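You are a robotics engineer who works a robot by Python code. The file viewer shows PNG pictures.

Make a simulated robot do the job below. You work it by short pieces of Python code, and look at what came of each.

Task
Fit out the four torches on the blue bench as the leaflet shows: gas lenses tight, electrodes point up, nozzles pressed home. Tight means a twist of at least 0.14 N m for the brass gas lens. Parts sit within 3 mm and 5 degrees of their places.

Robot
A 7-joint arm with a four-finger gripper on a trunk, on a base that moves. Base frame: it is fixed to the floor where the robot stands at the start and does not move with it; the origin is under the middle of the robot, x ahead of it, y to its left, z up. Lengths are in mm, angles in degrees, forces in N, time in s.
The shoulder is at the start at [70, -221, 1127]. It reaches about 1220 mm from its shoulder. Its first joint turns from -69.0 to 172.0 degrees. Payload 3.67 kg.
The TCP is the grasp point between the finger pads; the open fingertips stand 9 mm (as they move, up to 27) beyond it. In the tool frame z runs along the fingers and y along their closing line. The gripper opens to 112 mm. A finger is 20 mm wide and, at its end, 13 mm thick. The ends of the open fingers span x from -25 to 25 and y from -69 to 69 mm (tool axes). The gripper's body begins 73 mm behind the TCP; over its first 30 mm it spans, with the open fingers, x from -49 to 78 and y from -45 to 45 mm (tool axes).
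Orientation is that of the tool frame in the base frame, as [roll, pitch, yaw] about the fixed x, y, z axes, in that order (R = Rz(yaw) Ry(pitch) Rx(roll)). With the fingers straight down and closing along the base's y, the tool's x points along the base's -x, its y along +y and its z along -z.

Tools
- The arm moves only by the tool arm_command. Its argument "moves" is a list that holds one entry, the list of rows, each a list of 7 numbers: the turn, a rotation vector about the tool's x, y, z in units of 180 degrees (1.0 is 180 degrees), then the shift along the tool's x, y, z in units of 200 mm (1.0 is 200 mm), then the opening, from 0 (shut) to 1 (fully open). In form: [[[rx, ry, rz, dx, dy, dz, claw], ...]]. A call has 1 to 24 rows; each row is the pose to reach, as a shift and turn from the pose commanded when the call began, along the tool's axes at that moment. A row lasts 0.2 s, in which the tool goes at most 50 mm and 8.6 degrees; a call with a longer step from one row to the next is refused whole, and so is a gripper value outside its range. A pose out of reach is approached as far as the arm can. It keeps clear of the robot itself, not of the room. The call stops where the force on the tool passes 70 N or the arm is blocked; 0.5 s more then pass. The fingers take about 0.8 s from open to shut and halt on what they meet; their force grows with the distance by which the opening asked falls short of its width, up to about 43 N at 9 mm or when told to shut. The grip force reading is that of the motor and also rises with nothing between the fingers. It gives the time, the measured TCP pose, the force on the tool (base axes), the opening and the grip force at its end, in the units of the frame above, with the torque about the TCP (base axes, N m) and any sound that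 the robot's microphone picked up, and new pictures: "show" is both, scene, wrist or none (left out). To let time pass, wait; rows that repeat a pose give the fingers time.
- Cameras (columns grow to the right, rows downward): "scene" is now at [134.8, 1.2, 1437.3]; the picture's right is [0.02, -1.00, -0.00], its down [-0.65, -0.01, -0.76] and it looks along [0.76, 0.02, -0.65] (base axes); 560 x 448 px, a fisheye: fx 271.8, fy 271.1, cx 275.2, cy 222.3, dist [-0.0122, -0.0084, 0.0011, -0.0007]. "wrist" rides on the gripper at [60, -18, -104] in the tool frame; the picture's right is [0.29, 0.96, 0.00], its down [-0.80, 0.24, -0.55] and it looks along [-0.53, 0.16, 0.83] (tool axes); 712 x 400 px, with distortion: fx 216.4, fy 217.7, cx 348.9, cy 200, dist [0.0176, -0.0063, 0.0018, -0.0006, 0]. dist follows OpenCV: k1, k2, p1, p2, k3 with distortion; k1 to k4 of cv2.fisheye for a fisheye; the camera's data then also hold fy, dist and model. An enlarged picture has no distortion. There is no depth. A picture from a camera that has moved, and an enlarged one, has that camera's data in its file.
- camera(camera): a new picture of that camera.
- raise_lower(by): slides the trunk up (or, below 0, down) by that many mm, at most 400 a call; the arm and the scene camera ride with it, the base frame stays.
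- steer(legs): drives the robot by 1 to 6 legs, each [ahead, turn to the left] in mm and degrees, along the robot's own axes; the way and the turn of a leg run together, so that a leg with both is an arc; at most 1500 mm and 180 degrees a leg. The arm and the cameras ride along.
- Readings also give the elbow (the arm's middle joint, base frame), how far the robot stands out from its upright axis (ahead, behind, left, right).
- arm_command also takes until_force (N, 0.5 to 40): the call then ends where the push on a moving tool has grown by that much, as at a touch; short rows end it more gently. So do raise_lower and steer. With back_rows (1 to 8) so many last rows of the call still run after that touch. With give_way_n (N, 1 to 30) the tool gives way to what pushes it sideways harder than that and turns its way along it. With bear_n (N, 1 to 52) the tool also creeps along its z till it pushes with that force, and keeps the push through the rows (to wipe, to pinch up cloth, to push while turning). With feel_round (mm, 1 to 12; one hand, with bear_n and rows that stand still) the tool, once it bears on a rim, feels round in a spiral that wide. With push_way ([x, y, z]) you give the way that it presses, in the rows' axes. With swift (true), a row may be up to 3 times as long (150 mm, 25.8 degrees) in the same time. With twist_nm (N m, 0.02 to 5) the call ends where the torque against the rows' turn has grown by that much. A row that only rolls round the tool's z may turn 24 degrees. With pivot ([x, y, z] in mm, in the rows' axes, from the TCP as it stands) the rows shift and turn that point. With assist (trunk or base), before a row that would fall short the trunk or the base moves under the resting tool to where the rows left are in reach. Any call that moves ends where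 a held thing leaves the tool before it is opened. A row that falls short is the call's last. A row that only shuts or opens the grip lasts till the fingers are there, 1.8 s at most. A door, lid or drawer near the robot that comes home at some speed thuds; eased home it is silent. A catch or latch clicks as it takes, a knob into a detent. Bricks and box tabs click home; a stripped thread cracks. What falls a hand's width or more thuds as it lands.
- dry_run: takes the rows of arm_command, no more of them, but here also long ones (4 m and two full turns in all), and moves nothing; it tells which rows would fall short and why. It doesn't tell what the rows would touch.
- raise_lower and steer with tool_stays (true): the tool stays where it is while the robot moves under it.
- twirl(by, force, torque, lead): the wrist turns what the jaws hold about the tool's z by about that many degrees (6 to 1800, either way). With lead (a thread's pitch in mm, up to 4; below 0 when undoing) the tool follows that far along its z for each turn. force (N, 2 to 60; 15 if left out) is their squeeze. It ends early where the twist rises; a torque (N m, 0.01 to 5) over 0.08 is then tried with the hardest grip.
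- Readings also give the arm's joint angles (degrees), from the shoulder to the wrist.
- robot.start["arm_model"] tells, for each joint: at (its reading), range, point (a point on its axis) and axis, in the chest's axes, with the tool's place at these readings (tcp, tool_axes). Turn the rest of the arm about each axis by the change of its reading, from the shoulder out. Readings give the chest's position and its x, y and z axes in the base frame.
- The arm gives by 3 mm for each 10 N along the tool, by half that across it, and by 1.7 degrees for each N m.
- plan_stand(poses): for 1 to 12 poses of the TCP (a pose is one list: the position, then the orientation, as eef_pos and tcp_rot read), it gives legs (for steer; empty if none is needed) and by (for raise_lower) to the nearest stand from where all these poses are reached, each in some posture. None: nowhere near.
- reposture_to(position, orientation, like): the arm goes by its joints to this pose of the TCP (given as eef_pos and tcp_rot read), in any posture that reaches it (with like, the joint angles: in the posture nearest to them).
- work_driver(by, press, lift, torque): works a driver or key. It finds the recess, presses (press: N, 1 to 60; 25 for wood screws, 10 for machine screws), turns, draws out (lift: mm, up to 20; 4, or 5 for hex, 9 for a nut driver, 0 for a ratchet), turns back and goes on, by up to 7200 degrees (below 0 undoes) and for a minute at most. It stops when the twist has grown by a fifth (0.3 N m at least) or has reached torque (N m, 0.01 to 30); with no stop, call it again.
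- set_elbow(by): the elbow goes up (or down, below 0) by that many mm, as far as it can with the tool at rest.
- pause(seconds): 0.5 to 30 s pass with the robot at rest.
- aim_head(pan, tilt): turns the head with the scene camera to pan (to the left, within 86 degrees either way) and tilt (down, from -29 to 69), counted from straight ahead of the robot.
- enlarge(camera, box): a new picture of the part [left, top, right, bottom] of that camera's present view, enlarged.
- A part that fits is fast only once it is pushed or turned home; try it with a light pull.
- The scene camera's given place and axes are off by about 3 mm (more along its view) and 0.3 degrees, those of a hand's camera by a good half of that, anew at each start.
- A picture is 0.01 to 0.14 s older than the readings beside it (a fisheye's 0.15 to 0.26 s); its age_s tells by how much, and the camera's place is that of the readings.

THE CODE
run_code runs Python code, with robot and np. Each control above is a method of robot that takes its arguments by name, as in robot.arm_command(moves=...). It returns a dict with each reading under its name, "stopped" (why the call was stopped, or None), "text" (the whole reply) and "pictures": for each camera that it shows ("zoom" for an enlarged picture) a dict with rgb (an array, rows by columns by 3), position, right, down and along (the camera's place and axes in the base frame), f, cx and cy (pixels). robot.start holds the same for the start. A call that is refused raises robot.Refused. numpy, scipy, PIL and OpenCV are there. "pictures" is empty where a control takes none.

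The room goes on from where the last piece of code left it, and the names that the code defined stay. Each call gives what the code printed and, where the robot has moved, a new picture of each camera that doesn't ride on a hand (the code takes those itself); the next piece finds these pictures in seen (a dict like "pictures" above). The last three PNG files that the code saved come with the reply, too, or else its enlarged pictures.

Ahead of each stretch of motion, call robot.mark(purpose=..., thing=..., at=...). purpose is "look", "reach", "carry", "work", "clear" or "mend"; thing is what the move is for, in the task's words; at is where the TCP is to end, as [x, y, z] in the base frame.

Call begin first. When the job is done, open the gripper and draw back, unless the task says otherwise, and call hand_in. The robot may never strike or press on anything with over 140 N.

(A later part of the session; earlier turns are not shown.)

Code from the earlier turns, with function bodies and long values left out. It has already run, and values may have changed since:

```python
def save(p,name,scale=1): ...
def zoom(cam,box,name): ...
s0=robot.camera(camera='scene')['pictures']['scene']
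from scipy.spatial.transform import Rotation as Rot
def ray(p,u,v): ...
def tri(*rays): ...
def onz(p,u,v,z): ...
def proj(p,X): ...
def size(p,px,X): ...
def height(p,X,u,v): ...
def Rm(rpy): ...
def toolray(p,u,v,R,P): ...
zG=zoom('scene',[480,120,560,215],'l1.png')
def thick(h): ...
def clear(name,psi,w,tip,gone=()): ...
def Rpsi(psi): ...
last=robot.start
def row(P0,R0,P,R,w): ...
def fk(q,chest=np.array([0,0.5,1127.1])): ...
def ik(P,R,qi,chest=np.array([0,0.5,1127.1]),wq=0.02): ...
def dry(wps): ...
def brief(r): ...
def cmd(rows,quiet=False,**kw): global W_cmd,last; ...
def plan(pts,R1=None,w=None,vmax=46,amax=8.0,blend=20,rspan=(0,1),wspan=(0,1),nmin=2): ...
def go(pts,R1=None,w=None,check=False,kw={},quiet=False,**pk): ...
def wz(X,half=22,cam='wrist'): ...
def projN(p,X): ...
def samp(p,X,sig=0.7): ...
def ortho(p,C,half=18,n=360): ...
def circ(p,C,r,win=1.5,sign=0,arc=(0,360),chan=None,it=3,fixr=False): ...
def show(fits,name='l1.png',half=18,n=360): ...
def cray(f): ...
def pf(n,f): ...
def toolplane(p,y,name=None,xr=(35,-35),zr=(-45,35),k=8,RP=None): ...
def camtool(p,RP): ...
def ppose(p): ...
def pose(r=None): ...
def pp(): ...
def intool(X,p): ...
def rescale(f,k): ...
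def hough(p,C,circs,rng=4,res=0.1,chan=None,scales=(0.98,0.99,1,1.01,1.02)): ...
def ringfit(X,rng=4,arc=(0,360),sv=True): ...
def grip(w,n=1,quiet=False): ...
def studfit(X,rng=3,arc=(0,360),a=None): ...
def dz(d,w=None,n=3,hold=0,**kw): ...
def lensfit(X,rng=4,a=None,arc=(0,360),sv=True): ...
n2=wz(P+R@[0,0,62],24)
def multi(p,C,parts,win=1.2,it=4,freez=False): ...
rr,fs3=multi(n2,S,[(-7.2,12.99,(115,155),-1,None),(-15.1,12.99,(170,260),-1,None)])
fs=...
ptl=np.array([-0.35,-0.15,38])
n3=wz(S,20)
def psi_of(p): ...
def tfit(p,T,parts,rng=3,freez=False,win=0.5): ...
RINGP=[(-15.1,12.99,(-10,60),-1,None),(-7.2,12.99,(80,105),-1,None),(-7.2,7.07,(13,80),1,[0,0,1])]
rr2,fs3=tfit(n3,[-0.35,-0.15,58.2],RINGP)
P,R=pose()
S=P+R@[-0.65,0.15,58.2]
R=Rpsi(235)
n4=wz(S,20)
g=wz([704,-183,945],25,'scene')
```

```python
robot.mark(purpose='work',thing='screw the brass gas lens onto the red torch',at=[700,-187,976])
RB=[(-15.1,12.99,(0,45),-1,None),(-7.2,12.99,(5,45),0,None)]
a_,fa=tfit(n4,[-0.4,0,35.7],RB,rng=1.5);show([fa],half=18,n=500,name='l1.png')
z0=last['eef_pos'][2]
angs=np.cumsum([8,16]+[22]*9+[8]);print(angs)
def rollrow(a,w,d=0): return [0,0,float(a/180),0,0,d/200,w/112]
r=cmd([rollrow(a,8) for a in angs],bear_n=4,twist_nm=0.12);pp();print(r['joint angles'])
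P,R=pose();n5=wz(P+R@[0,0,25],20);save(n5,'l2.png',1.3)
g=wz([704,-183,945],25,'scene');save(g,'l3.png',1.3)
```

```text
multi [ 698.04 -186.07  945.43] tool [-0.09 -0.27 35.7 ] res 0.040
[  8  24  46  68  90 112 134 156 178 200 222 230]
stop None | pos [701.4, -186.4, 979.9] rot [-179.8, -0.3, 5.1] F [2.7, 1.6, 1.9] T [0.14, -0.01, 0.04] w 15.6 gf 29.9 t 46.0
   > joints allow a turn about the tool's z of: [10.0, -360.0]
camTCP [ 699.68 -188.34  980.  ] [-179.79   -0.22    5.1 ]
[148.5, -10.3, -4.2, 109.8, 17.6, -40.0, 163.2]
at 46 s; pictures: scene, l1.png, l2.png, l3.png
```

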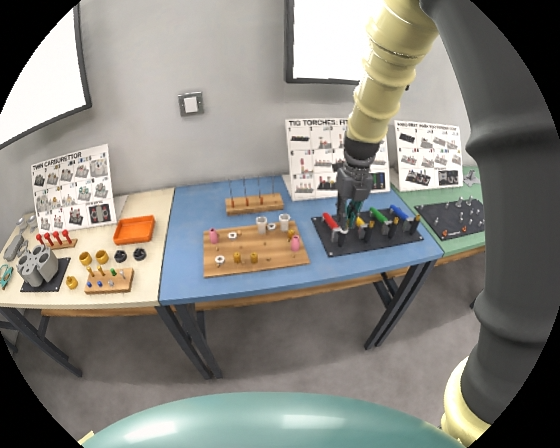

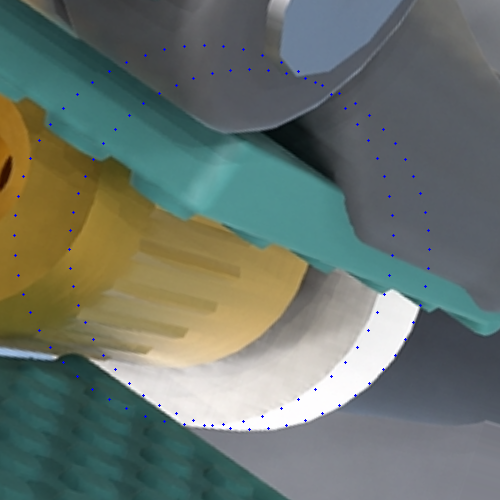

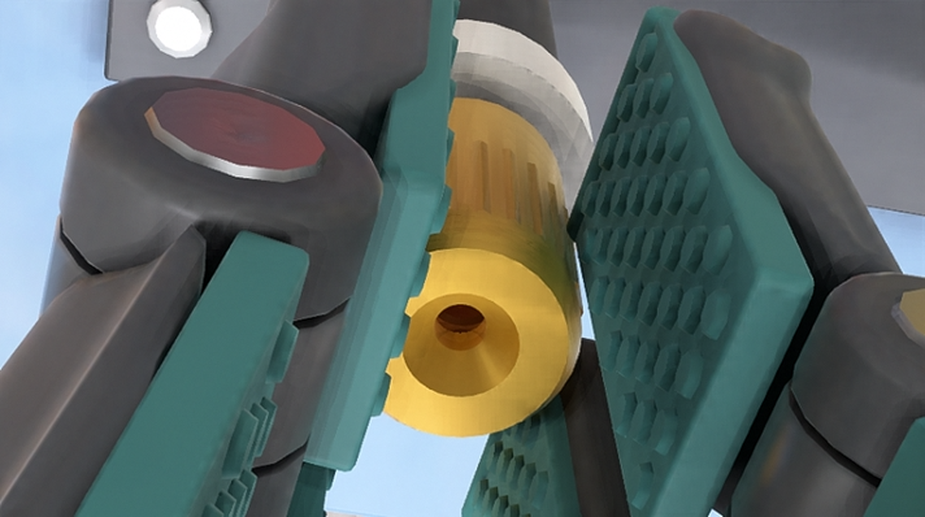

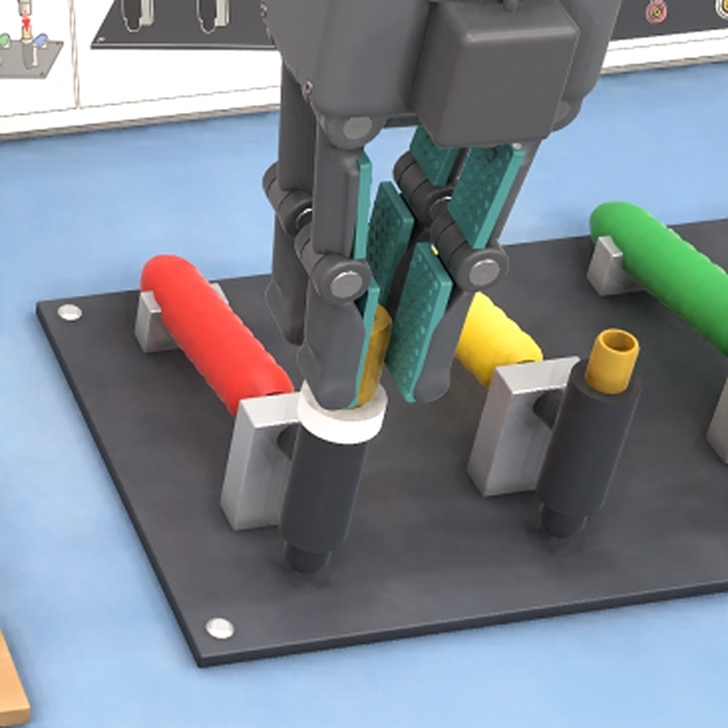

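```python
r=robot.twirl(by=1440,force=15,torque=0.2,lead=1.5);last=r;W_cmd=r['width'];brief(r);pp();print(r['joint angles'])
P,R=pose();n6=wz(P+R@[0,0,25],20)
C=lensfit(P+R@[0,0,10],rng=3,a=n6,sv=True)
g=wz([704,-183,945],25,'scene');save(g,'l3.png',1.3)
```

```text
stop None | pos [701.0, -186.9, 975.1] rot [179.9, -0.2, -138.3] F [0.1, -0.1, -0.2] T [0.01, 0.04, 0.01] w 24.3 gf 0.0 t 114.1
   > mean force: [-0.24, 0.11, 0.18]
   > fingers rolled: 862.0
   > strokes: 6
camTCP [ 698.94 -185.22  975.55] [ 179.85   -0.19 -138.31]
[136.5, 32.0, 35.1, 109.6, -56.7, -58.3, 6.9]
in C [ 698.41 -185.19  967.16] r 4.54 res 0.01
out C [ 698.41 -185.17  967.16] r 8.33 res 0.01
lens top [ 698.41 -185.18  967.16] in tool [0.34 0.36 8.4 ]
at 114 s; pictures: scene, l1.png, l2.png, l3.png
```

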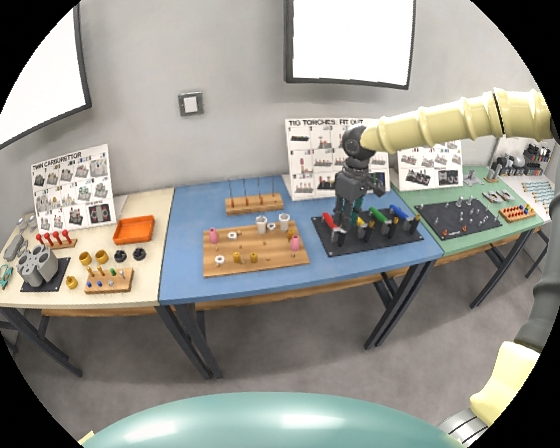

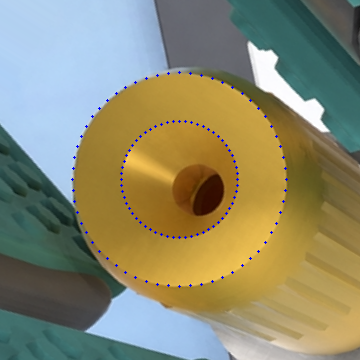

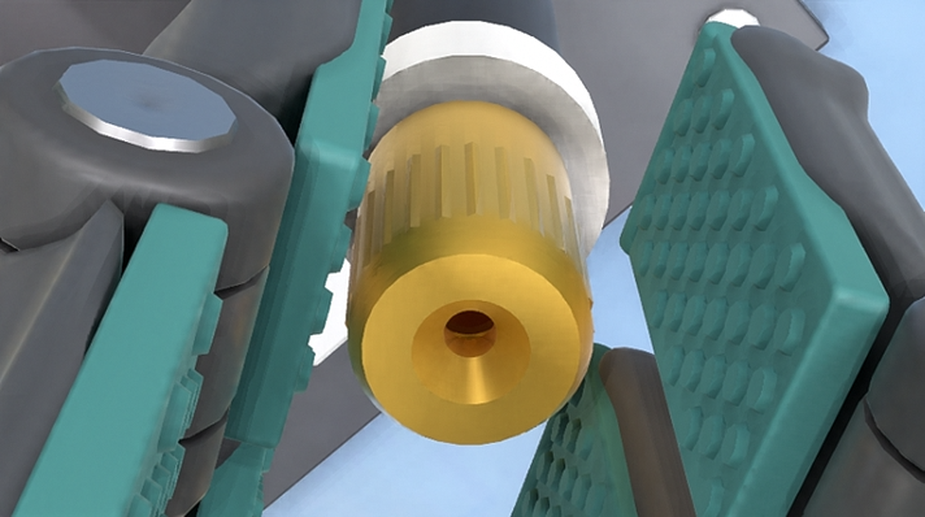

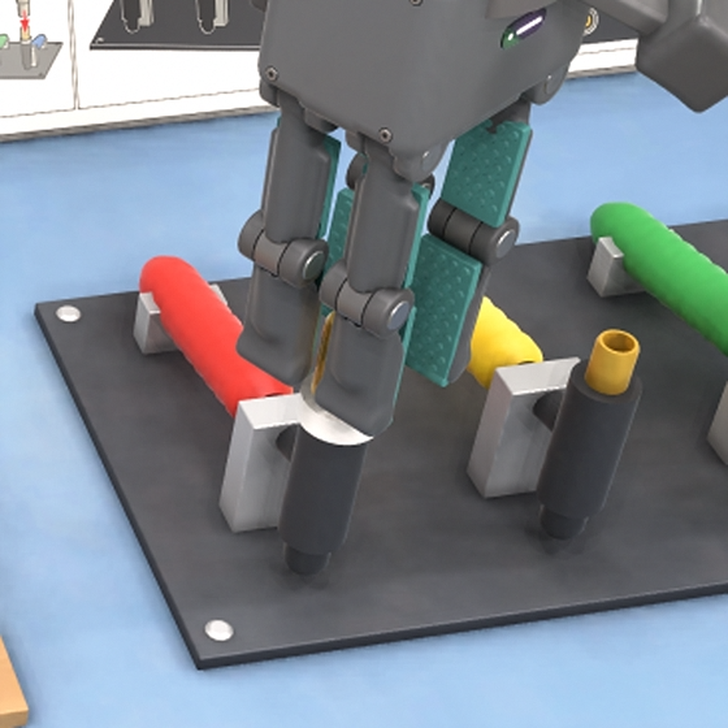

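```python
print(last['text']);print({k:v for k,v in last.items() if k not in ('text','pictures')})
t=intool(C,n6)
a_,fa=tfit(n6,t+[0,0,28],[(0,12.99,(-30,60),0,None),(-7.9,12.99,(-25,50),-1,None)],rng=2,freez=True)
b_,fb_=tfit(n6,t+[0,0,28],[(0,9.9,(-50,40),0,None)],rng=1.5)
show([fa+fb_],half=18,n=600)
```

```text
clock: 114.1
eef_pos: [701.0, -186.9, 975.1]
tcp_rot: [179.9, -0.2, -138.3]
contact_force: [0.1, -0.1, -0.2]
mean force: [-0.24, 0.11, 0.18]
wrist_torque: [0.01, 0.04, 0.01]
width: 24.3
grasp_force: 0.0
joint angles: [136.5, 32.0, 35.1, 109.6, -56.7, -58.3, 6.9]
elbow: [405.5, -479.5, 1432.7]
trunk travel left (down, up): [-575.0, 265.0]
robot x, y, heading: [-0.0, 2.1, -0.0]
stands out: [770.0, 280.0, 300.0, 575.0]
chest position: [0.6, -0.3, 1127.2]
chest axes: [[1.0, 0.0, -0.0002], [0.0, 1.0, 0.0004], [0.0002, -0.0004, 1.0]]
head pan, tilt: [1.2, 40.6]
fingers rolled: 862.0
strokes: 6
{'stopped': None, 'clock': 114.1, 'eef_pos': [701.0, -186.9, 975.1], 'tcp_rot': [179.9, -0.2, -138.3], 'contact_force': [0.1, -0.1, -0.2], 'mean force': [-0.24, 0.11, 0.18], 'wrist_torque': [0.01, 0.04, 0.01], 'width': 24.3, 'grasp_force': 0.0, 'joint angles': [136.5, 32.0, 35.1, 109.6, -56.7, -58.3, 6.9], 'elbow': [405.5, -479.5, 1432.7], 'trunk travel left (down, up)': [-575.0, 265.0], 'robot x, y, heading': [-0.0, 2.1, -0.0], 'stands out': [770.0, 280.0, 300.0, 575.0], 'chest position': [0.6, -0.3, 1127.2], 'chest axes': [[1.0, 0.0, -0.0002], [0.0, 1.0, 0.0004], [0.0002, -0.0004, 1.0]], 'head pan, tilt': [1.2, 40.6], 'fingers rolled': 862.0, 'strokes': 6}
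multi [ 696.55 -189.73  950.98] tool [ 4.7  -1.85 24.58] res 0.065
multi [ 698.74 -184.83  939.16] tool [-0.24  0.33 36.39] res 0.045
at 114 s; pictures: l1.png
```

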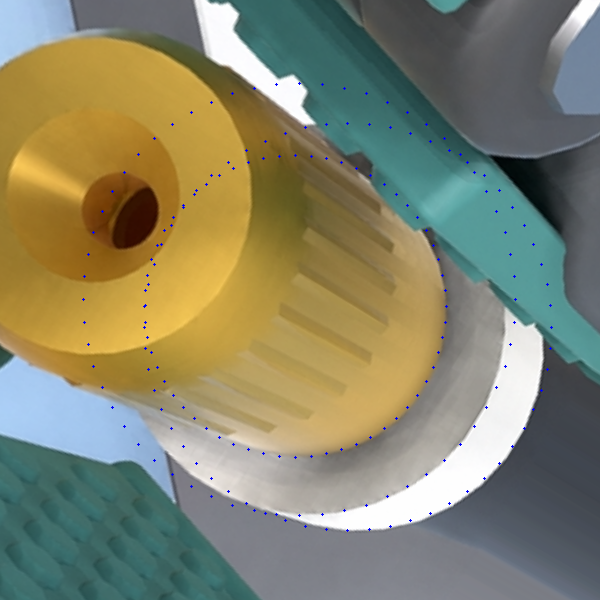

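```python
r=robot.twirl(by=720,force=15,torque=0.2,lead=1.5);last=r;W_cmd=r['width'];brief(r);pp();print(r['joint angles'])
P,R=pose();n7=wz(P+R@[0,0,25],20)
C=lensfit(P+R@[0,0,9],rng=3,a=n7,sv=True)
g=wz([704,-183,945],25,'scene');save(g,'l3.png',1.3)
```

```text
stop the twist at the wrist rose to the torque asked for | pos [701.7, -187.1, 974.2] rot [-179.8, -0.3, 108.1] F [0.4, 0.0, -0.3] T [0.01, 0.0, -0.01] w 23.6 gf 0.1 t 140.2
   > mean force: [-0.42, 0.57, 0.21]
   > fingers rolled: 343.0
   > strokes: 4
   > stopped: the twist at the wrist rose to the torque asked for
camTCP [ 703.34 -186.88  974.78] [-179.93   -0.09  108.14]
[147.1, 7.9, 10.3, 109.6, -18.7, -40.3, 90.9]
in C [ 702.89 -186.3   966.69] r 4.55 res 0.01
out C [ 702.9  -186.3   966.69] r 8.32 res 0.01
lens top [ 702.89 -186.3   966.69] in tool [ 0.68 -0.24  8.1 ]
at 140 s; pictures: scene, l1.png, l2.png, l3.png
```

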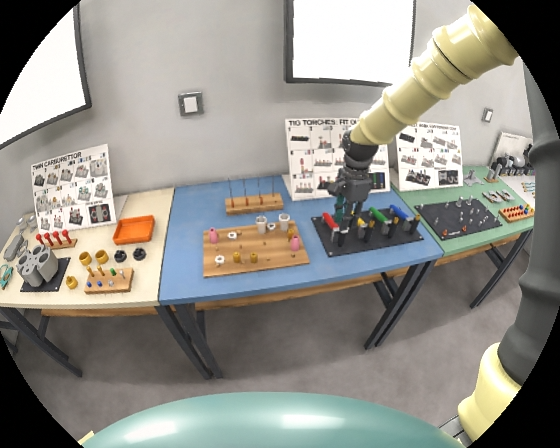

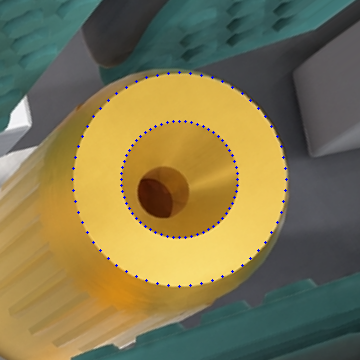

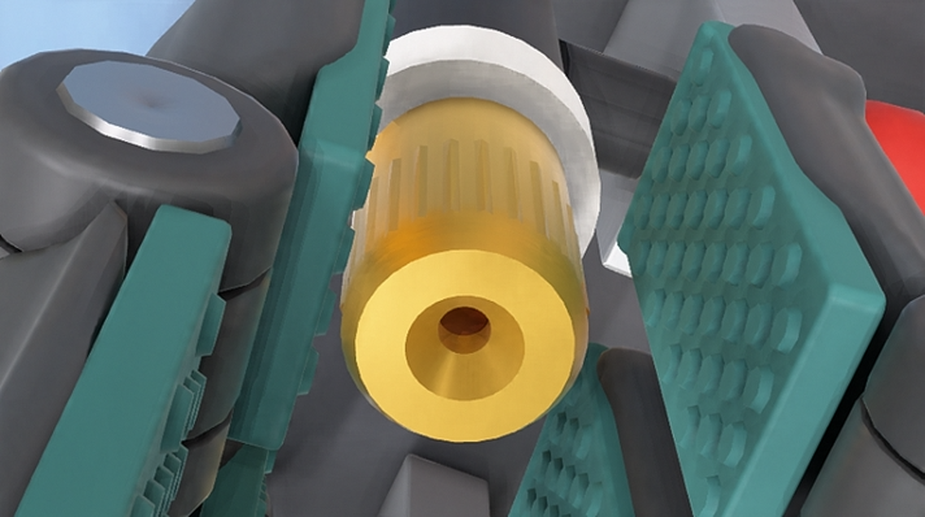

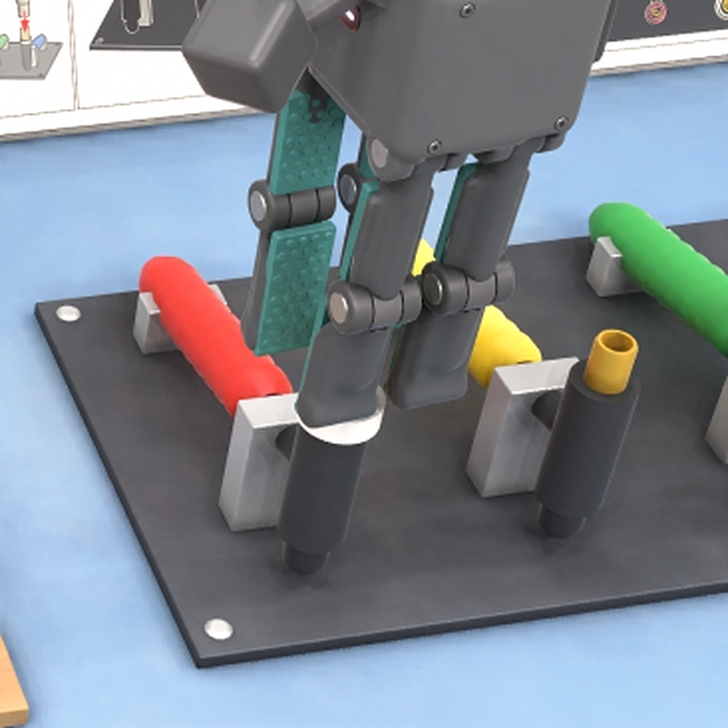

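```python
LENS={'red':C.copy()}
robot.mark(purpose='reach',thing='electrode for the red torch',at=[947,3,978])
P,R=pose();R=Rpsi(105)
r=go([P+[0,0,42],[780,-130,1022],np.array([943.5,18,1015])-R@[15,0,0]],R,17,blend=24,wspan=(0.2,0.8),check=True);pp()
e1=wz([943.5,16,935],30);save(e1,'l1.png',1.5)
ge=wz([942,23,925],55,'scene');save(ge,'l2.png',1.6)
g=wz([704,-183,945],25,'scene');save(g,'l3.png',1.2)
```

```text
stop stopped in row 10: the arm was blocked; the commanded pose is now the measured one | pos [918.6, -17.3, 1015.2] rot [-179.3, 0.0, 105.3] F [0.5, 0.0, -0.9] T [-0.06, 0.05, 0.0] w 17.3 gf 0.0 t 142.6
   > joints allow a turn about the tool's z of: [90.0, -290.0]
   > the forearm leant on something, up to 30 N
   > stops so far: 1
   > stopped in row 10: the arm was blocked; the commanded pose is now the measured one
camTCP [ 919.15  -17.88 1014.24] [-179.36    0.24  105.21]
at 143 s; pictures: scene, l1.png, l2.png, l3.png
```

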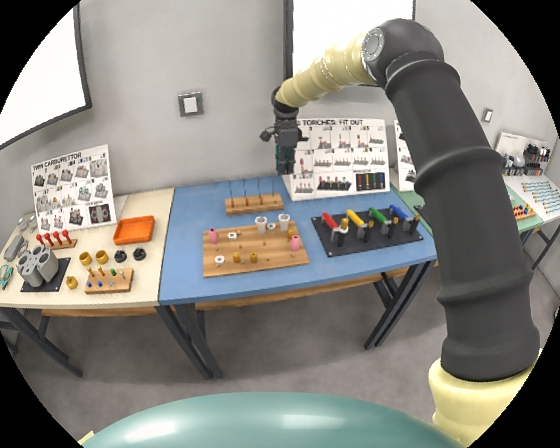

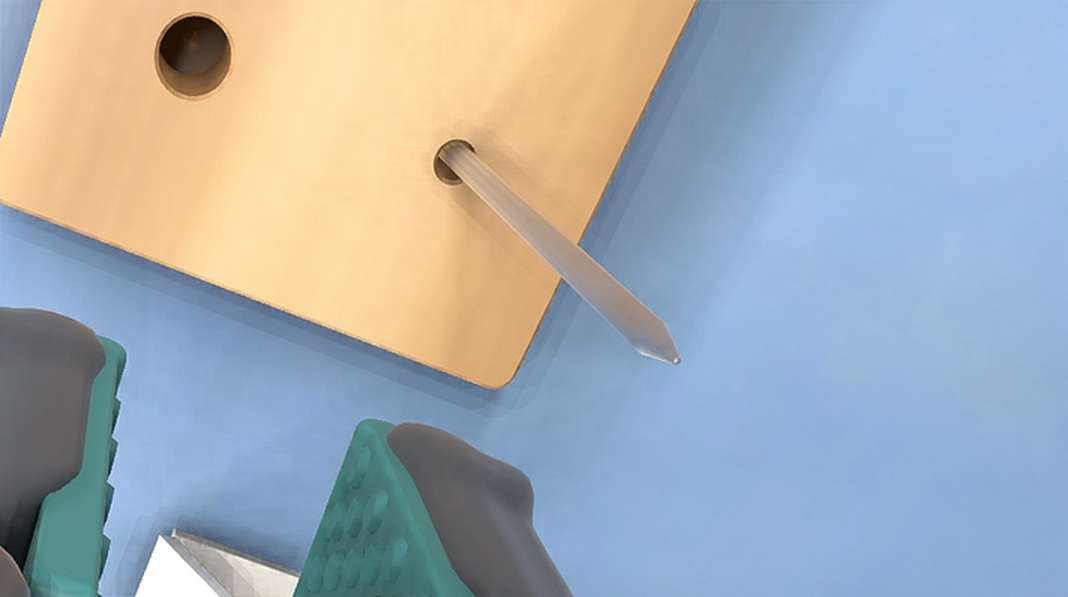

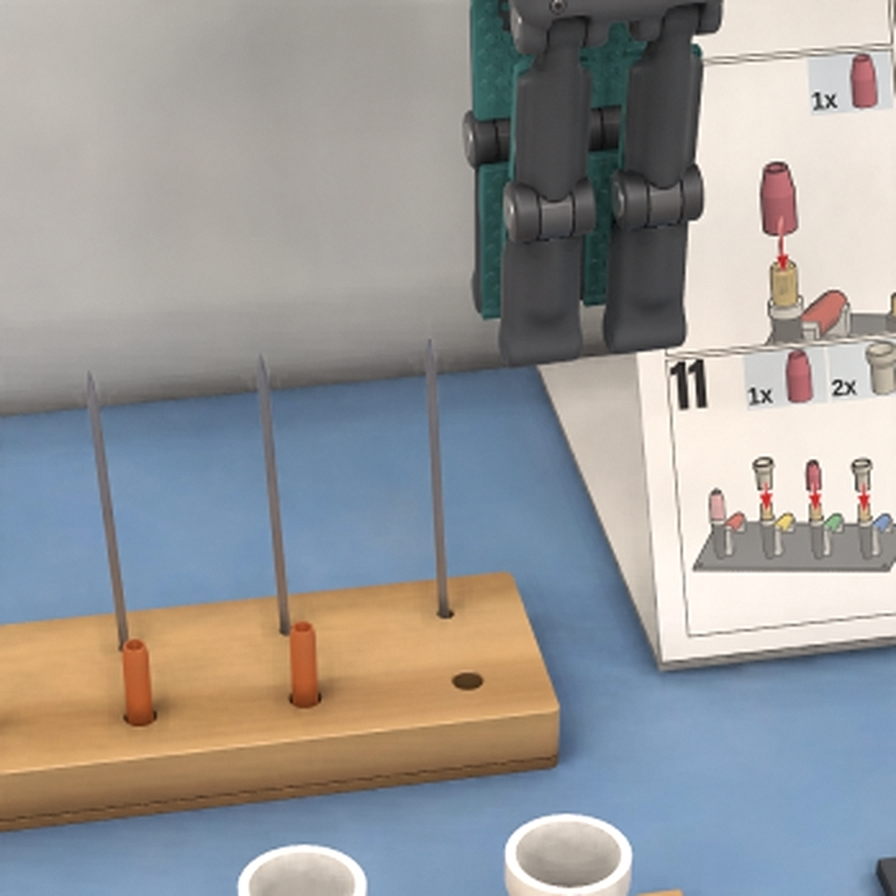

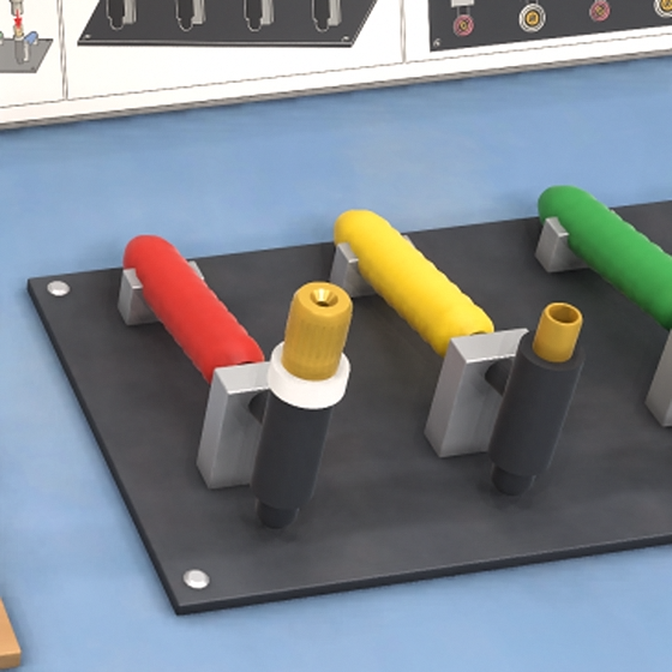

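```python
print(last['text'])
q1=zoom('scene',[240,20,360,140],'l1.png');save(q1,'l1.png',1.6)
w=robot.camera(camera='wrist')['pictures']['wrist'];save(w,'w0.png',1.5)
save(s0,'l2.png',2)
_,_,pts=fk(np.array(last['joint angles']),np.array(last['chest position']));print(np.array(pts))
```

```text
clock: 142.6
eef_pos: [918.6, -17.3, 1015.2]
tcp_rot: [-179.3, 0.0, 105.3]
contact_force: [0.5, 0.0, -0.9]
wrist_torque: [-0.06, 0.05, 0.0]
width: 17.3
grasp_force: 0.0
joint angles: [128.1, -5.2, 17.4, 65.7, -11.9, -64.1, 95.1]
elbow: [498.5, -165.4, 1417.2]
joints allow a turn about the tool's z of: [90.0, -290.0]
the forearm leant on something, up to 30 N
trunk travel left (down, up): [-575.0, 265.0]
robot x, y, heading: [-0.0, 2.1, -0.0]
stands out: [982.0, 280.0, 300.0, 300.0]
chest position: [1.3, 1.0, 1125.8]
chest axes: [[1.0, 0.0003, -0.001], [-0.0003, 1.0, -0.0004], [0.001, 0.0004, 1.0]]
head pan, tilt: [1.2, 40.6]
stops so far: 1
stopped in row 10: the arm was blocked; the commanded pose is now the measured one
[[  71.2  -134.7  1125.9 ]
 [  71.24 -220.1  1125.98]
 [ 193.45 -205.89 1221.82]
 [ 499.5  -161.88 1417.46]
 [ 646.02 -116.   1380.8 ]
 [ 920.09  -15.24 1234.99]
 [ 919.63  -15.65 1179.99]]
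at 143 s; pictures: l1.png, w0.png, l2.png
```

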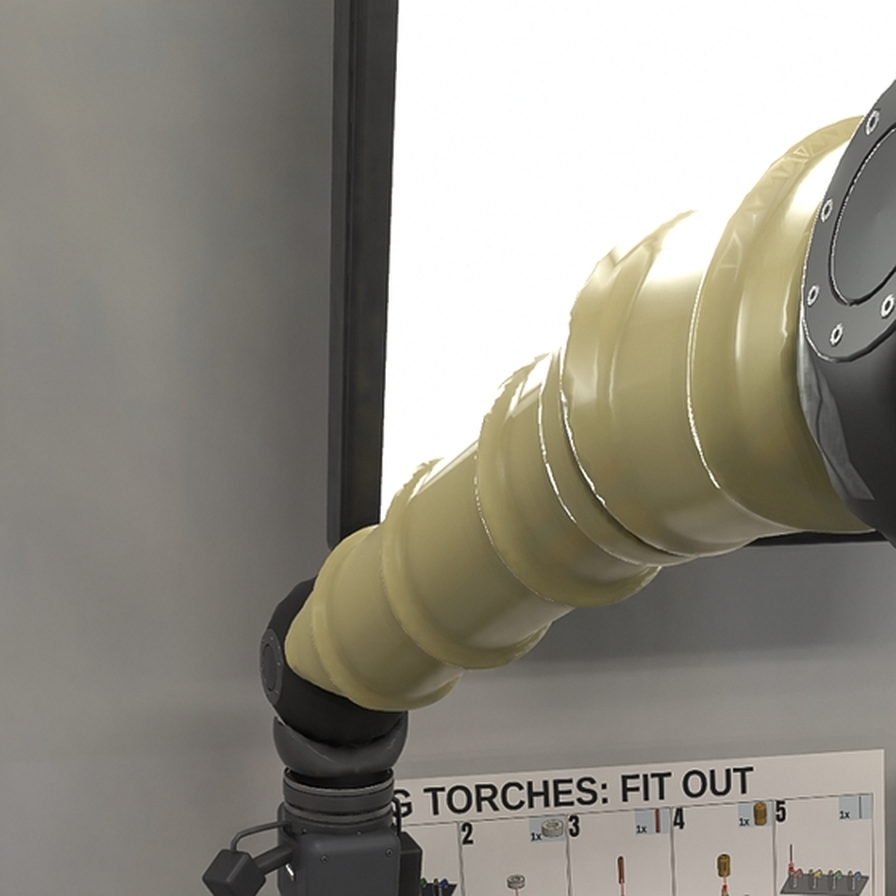

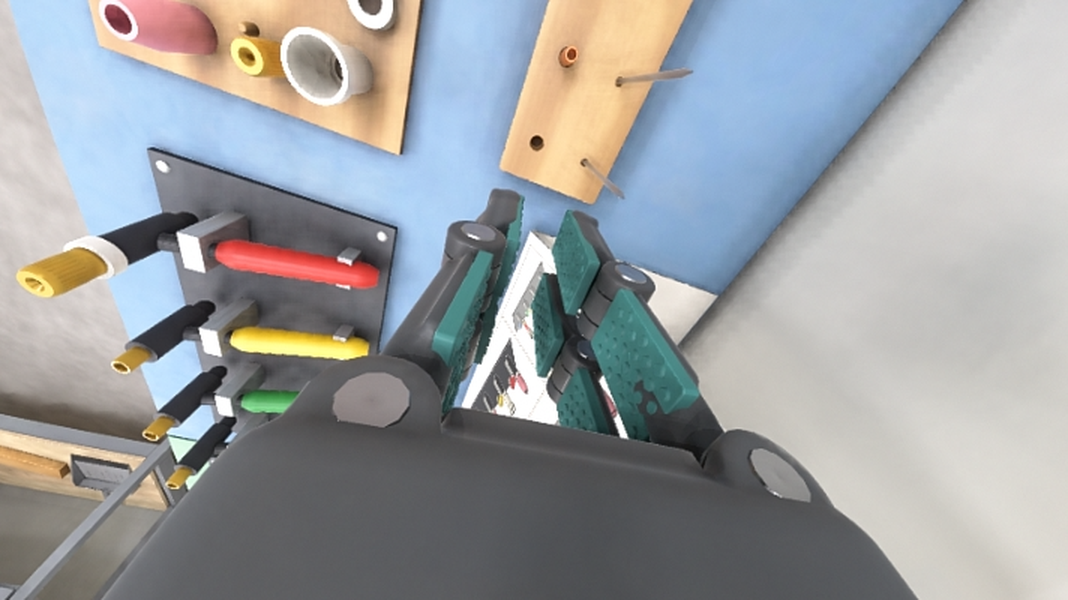

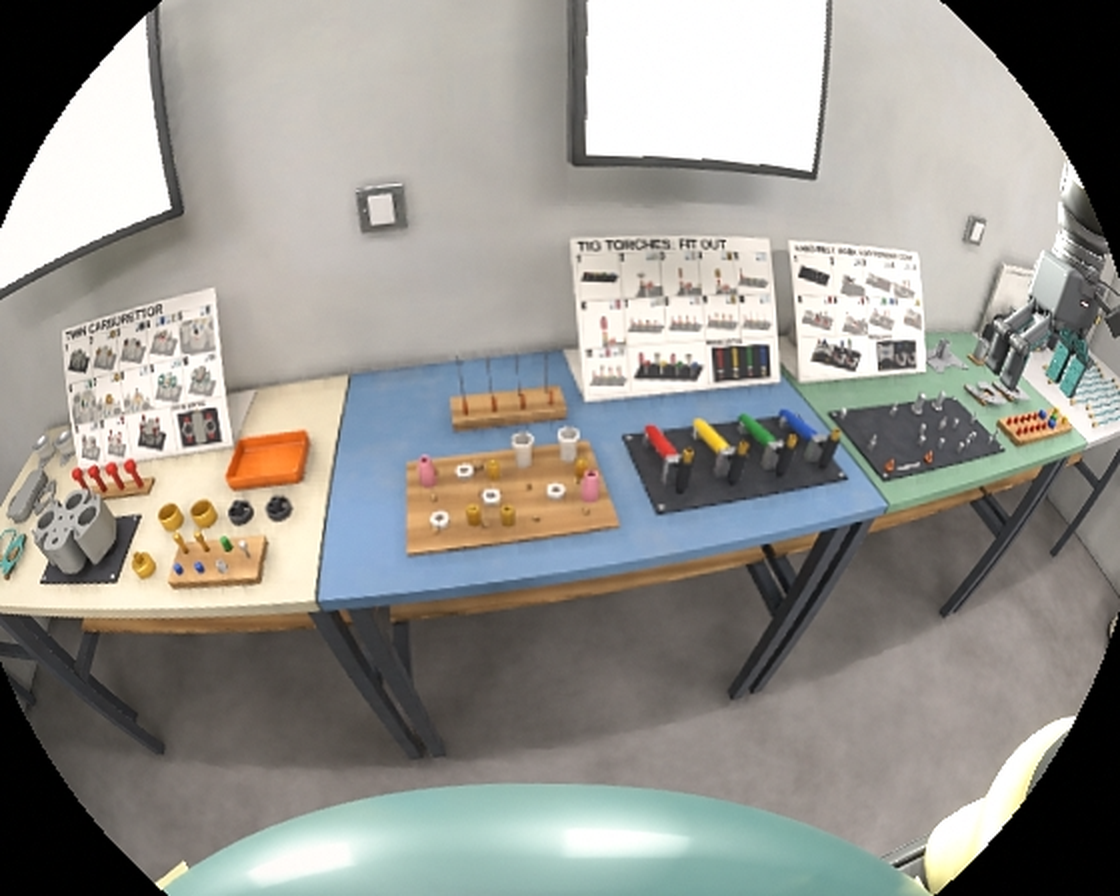

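```python
cs=[ray(zG,*c)[1] for c in [(12,120),(229,150),(147,412),(4,418)]]
o=np.array(zG['position'])
print(np.array(cs))
nt=np.cross(cs[0],cs[1]);nb=np.cross(cs[3],cs[2]);nl=np.cross(cs[0],cs[3]);nr=np.cross(cs[1],cs[2])
h=np.cross(nt,nb);h/=np.linalg.norm(h);v=np.cross(nl,nr);v/=np.linalg.norm(v);n=np.cross(h,v);n/=np.linalg.norm(n);print('h',h,'v',v,'n',n)
for x in (850,900,950,1000,1050,1100):
    c0=o+cs[3]*(x-o[0])/cs[3][0];cc=[o+d*((c0-o)@n)/(d@n) for d in cs];print(x,cc[3],cc[2],'w',np.linalg.norm(cc[3]-cc[2]).round(),'h',np.linalg.norm(cc[3]-cc[0]).round())
E,Wr=pts[3],pts[5]
print(q1['f'],[proj(q1,E+(Wr-E)*s)*1.6 for s in (0.5,0.7,0.8,0.9,1)])
for u,v_ in [(335,548),(400,548),(450,548)]:
    o1,d=ray(q1,u/1.6,v_/1.6);X,er=tri((o1,d),(E,(Wr-E)/np.linalg.norm(Wr-E)));print(u,X,er[0]*2)
q2=zoom('scene',[275,65,315,110],'l1.png');save(q2,'l1.png',1.6)
q3=zoom('scene',[380,40,440,110],'l2.png');save(q3,'l2.png',1.2)
```

```text
[[ 0.95 -0.02  0.32]
 [ 0.87 -0.42  0.26]
 [ 0.89 -0.43 -0.16]
 [ 0.98 -0.02 -0.19]]
h [-0.22  0.98  0.  ] v [-0.05 -0.   -1.  ] n [-0.97 -0.22  0.05]
850 [ 850.    -15.7  1298.39] [ 935.19 -390.24 1297.03] w 384.0 h 389.0
900 [ 900.    -16.88 1288.68] [ 991.15 -417.61 1287.23] w 411.0 h 416.0
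950 [ 950.    -18.06 1278.97] [1047.11 -444.98 1277.42] w 438.0 h 444.0
1000 [1000.    -19.24 1269.26] [1103.06 -472.34 1267.62] w 465.0 h 471.0
1050 [1050.    -20.42 1259.54] [1159.02 -499.71 1257.81] w 492.0 h 498.0
1100 [1100.    -21.61 1249.83] [1214.97 -527.07 1248.  ] w 518.0 h 525.0
834.7 [array([552.88, 556.2 ]), array([450.78, 606.93]), array([410.28, 627.05]), array([375.01, 644.57]), array([344.02, 659.97])]
335 [ 869.2   -21.27 1278.17] 47.44
400 [ 815.75  -44.68 1294.79] 31.48
450 [ 777.74  -60.65 1306.58] 20.84
at 143 s; pictures: l1.png, l2.png
```

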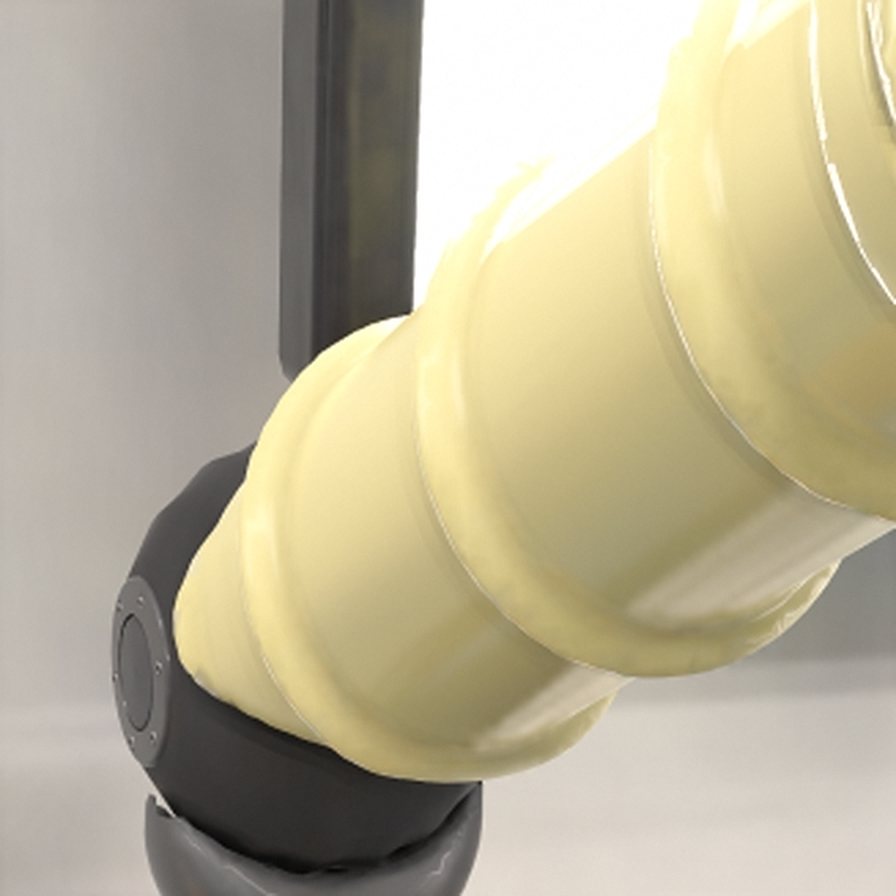

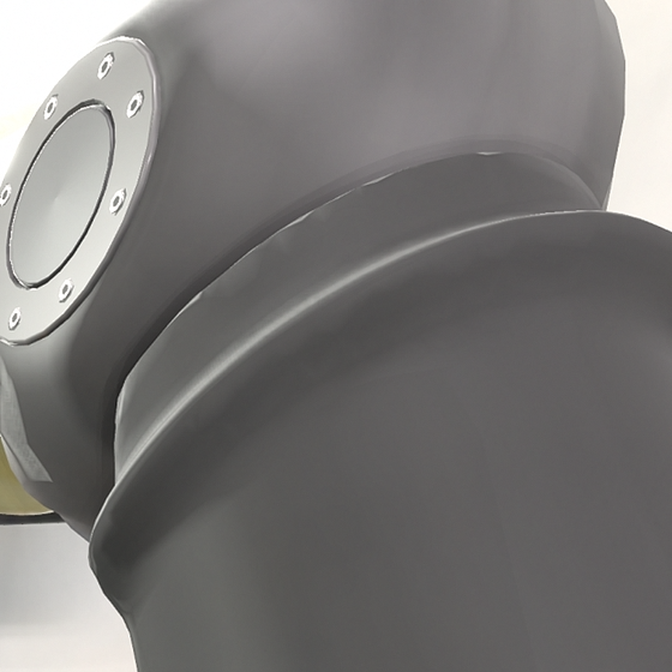

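```python
qa=zoom('scene',[265,5,345,110],'l3.png')
robot.mark(purpose='look',thing='lamp panel over the bench',at=[918.6,-17.3,1015.2])
r=robot.aim_head(pan=24,tilt=36);print(r['text'][-300:])
s1=r['pictures']['scene'];print(s1['position'],s0['position'])
qb=wz([900,-17,1290],110,'scene');save(qb,'l1.png',1.6)
qc=wz([1090,-16,1112],40,'scene');save(qc,'l2.png',1)
```

```text
-165.4, 1417.2]
trunk travel left (down, up): [-575.0, 265.0]
robot x, y, heading: [-0.0, 2.1, -0.0]
stands out: [981.0, 280.0, 300.0, 300.0]
chest position: [0.9, 0.5, 1127.0]
chest axes: [[1.0, 0.0, -0.0003], [0.0, 1.0, 0.0002], [0.0003, -0.0002, 1.0]]
head pan, tilt: [24.1, 36.0]
stops so far: 1
[ 130.3   35.5 1444.5] [ 134.8    1.2 1437.3]
at 144 s; pictures: scene, l3.png, l1.png, l2.png
```

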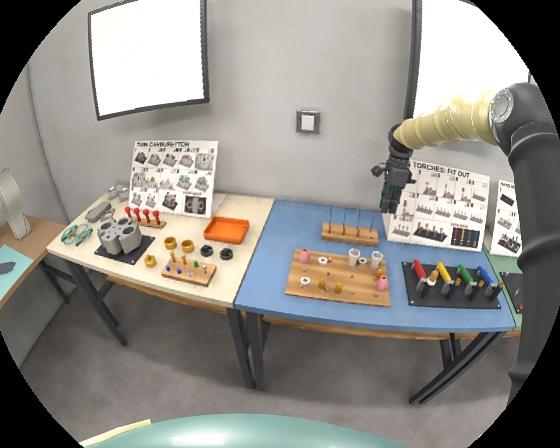

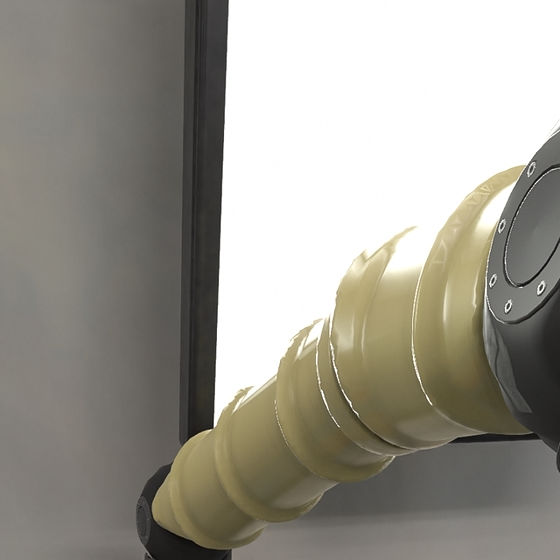

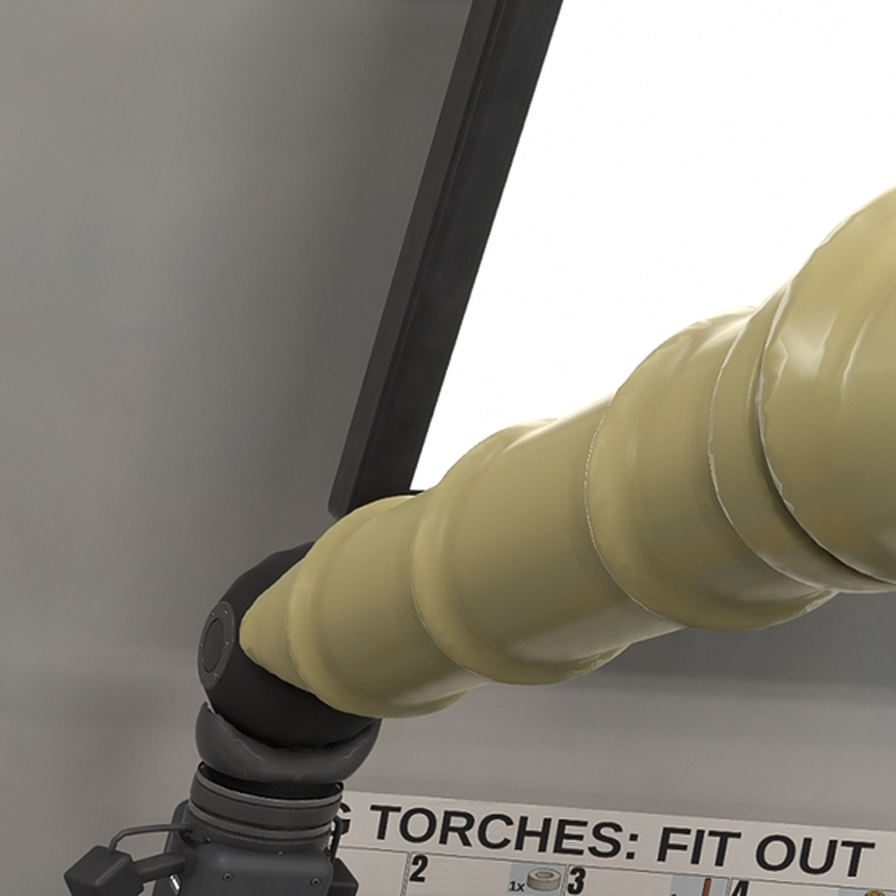

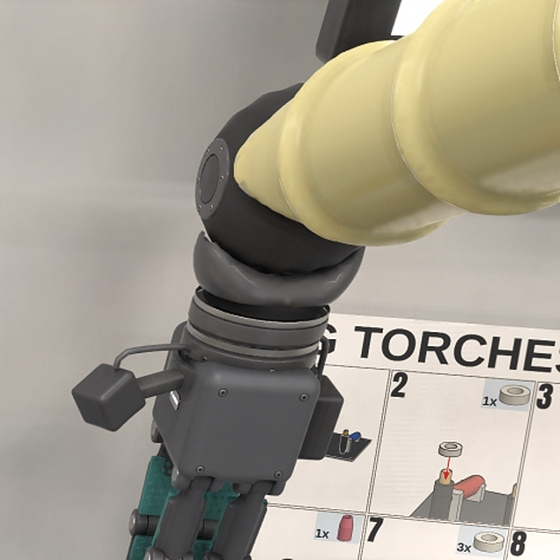

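```python
def edgepts(p,rows,c0,c1):
    out=[]
    for v in rows:
        l=p['rgb'][v,c0:c1].astype(float).mean(1);g=np.diff(l);j=g.argmax();ww=g[j-2:j+3].clip(0);out.append((c0+(np.arange(j-2,j+3)+.5)@ww/ww.sum(),v))
    return out
def plane(p,pts_):
    D=np.array([ray(p,*x)[1] for x in pts_]);return np.linalg.svd(D)[2][-1]
na=plane(qa,edgepts(qa,range(20,400,20),200,260))
pb=edgepts(qb,range(10,300,20),240,370)
for x in pb[::3]+[pb[-1]]:
    o,d=ray(qb,*x);print('lit edge',o+d*((qa['position']-o)@na)/(d@na))
print('letter T',tri(ray(q1,432/1.6,806/1.6),ray(qb,369/1.6,828/1.6)))
print('wrist cap',tri(ray(q1,270/1.6,660/1.6),ray(qb,213/1.6,645/1.6)))
print('back corner',tri(ray(q1,328/1.6,540/1.6),ray(qb,330/1.6,506/1.6)))
```

```text
lit edge [ 915.58  -29.95 1457.1 ]
lit edge [ 912.15  -30.01 1429.29]
lit edge [ 910.88  -30.16 1399.93]
lit edge [ 908.79  -30.29 1368.89]
lit edge [ 904.78  -30.36 1336.29]
lit edge [ 904.96  -30.53 1313.04]
letter T (array([1185.62,  -92.78, 1061.34]), [0.02, 0.02])
wrist cap (array([ 905.36,   25.26, 1236.46]), [2.07, 2.07])
back corner (array([ 927.47,   -5.2 , 1290.73]), [0.2, 0.2])
at 144 s; pictures: none, as the robot has not moved
```

```python
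ch=circ(e1,onz(e1,193/1.5,56/1.5,874.5),5,0.8,1);ch=rescale(ch,4.98/ch['r']);pf('collet hole',ch);zr=ch['C'][2]
eh=circ(e1,onz(e1,455/1.5,162/1.5,zr),2.75,0.6,1);pf('el hole',eh)
sh=circ(ge,onz(ge,468/1.6,681/1.6,868.5),4.9,0.8,1);off=ch['C']-sh['C'];print('off',off)
o,d=ray(ge,430/1.6,339/1.6);tip,er=tri((o+off,d),ray(e1,677/1.5,361/1.5));print('tip',tip,er)
o,d=ray(ge,430/1.6,339/1.6);o2,d2=ray(ge,443/1.6,605/1.6);ns=np.cross(d,d2)
nw=np.cross(ray(e1,677/1.5,361/1.5)[1],ray(e1,465/1.5,163/1.5)[1]);ax=np.cross(ns,nw);ax/=ax[2];print('axis',ax*100)
def Rlean(psi,th): return Rpsi(psi)@Rot.from_euler('y',-th,degrees=True).as_matrix()
R=Rlean(120,18);print(R, R.T@[0,0,-1])
LA,LB=np.array([885,-8,1288.]),np.array([975,-415,1288.])
def lampgap(E,Wr):
    s=np.linspace(0,1,40)[:,None];F=E+(Wr-E)*s
    e=(LB-LA)/np.linalg.norm(LB-LA);nn=np.array([-e[1],e[0],0])
    a=(F-LA)@e;b=(F-LA)@nn;c=F[:,2]-LA[2]
    d=np.sqrt(np.maximum(0,np.maximum(-a,a-np.linalg.norm(LB-LA)))**2+np.maximum(0,np.maximum(-b,b-45))**2+np.maximum(0,-c)**2)
    return d.min()
print('now',lampgap(pts[3],pts[5]))
for zt in (985,952,982):
    P=np.array([943.5,17,zt])-R@[17,0,25];q,e=ik(P,R,np.array(last['joint angles']));pt_=fk(q)[2];print(P,q,e,pt_[3],pt_[5],lampgap(pt_[3],pt_[5]))
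```

```text
collet hole C [910.84   7.23 848.95] r 4.98 res 0.01
el hole C [949.44  15.34 848.95] r 3.05 res 0.01
off [  3.82  -9.52 -19.55]
tip [957.62  19.27 940.07] [0.09, 0.09]
axis [  4.37   3.88 100.  ]
[[-0.48  0.87  0.15]
 [ 0.82  0.5  -0.27]
 [-0.31  0.   -0.95]] [ 0.31 -0.    0.95]
now 36.56095300924869
[ 947.72    9.69 1014.03] [126.98 -14.3   13.05  61.49 -22.3  -62.52  89.21] 0.0010247805320436716 [ 492.24  -83.94 1400.66] [ 913.35   68.99 1224.66] 74.16980299257551
[947.72   9.69 981.03] [125.23 -14.71  12.43  62.25 -22.65 -60.15  90.14] 0.0009728447510656152 [ 499.72  -80.77 1387.06] [ 913.35   68.99 1191.66] 91.49373428197626
[ 947.72    9.69 1011.03] [126.83 -14.34  12.99  61.57 -22.34 -62.3   89.3 ] 0.0010124118522235538 [ 492.91  -83.66 1399.49] [ 913.35   68.99 1221.66] 75.51724372955208
at 144 s; pictures: none, as the robot has not moved
```

```python
zr=874.7
ch=circ(e1,onz(e1,193/1.5,56/1.5,zr),5,0.3,1);pf('collet hole',ch)
eh=circ(e1,onz(e1,455/1.5,162/1.5,zr),2.75,0.4,1);pf('el hole',eh)
off=ch['C']-sh['C'];print('off',off)
o,d=ray(ge,430/1.6,339/1.6);tip,er=tri((o+off,d),ray(e1,677/1.5,361/1.5));print('tip',tip,er)
show([[ch],[eh]],half=8)
ax/=np.linalg.norm(ax)
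def Rfor(axis_up,psi,th):
    # hand pose in which a rod along axis_up lies in the pad plane, th degrees off the fingers
    a=np.array(axis_up,float);a/=np.linalg.norm(a);rv=np.cross([0,0,1.],a);s=np.linalg.norm(rv)
    Q=Rot.from_rotvec(rv/s*np.arcsin(s)).as_matrix() if s>1e-9 else np.eye(3)
    return Q@Rlean(psi,th)
Re=Rfor(ax,120,18);XP=np.array([17,0,25.])
robot.mark(purpose='mend',thing='forearm off the lamp, on to the electrode',at=[float(x) for x in tip+ax*8-Re@XP])
P,R=pose();print(P,tip+ax*8-Re@XP)
r=go([tip+ax*8-Re@XP],Re,17,check=True,vmax=12,amax=4,rspan=(0,0.7));pp();print(r['joint angles'],r['elbow'])
P,R=pose();e2=wz(tip-ax*30,40);save(e2,'l2.png',1.5)
ge2=wz([942,23,935],65,'scene');save(ge2,'l3.png',1.6)
```

```text
collet hole C [908.35   9.65 874.7 ] r 4.77 res 0.03
el hole C [943.28  17.28 874.7 ] r 2.76 res 0.02
off [ 1.33 -7.1   6.2 ]
tip [944.77  21.77 971.78] [0.33, 0.33]
[ 917.56  -18.85 1014.68] [ 950.61   15.89 1008.85]
stop None | pos [949.1, 15.7, 1008.8] rot [-176.5, 18.5, 121.1] F [-0.2, -0.2, 0.2] T [-0.01, -0.02, 0.01] w 17.3 gf 0.0 t 146.1
   > joints allow a turn about the tool's z of: [50.0, -270.0]
   > stops so far: 1
camTCP [ 948.71   16.41 1010.14] [-176.5    18.55  121.07]
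[124.8, -15.7, 12.3, 57.6, -22.0, -67.2, 88.2] [500.0, -72.9, 1385.9]
at 146 s; pictures: scene, l1.png, l2.png, l3.png
```

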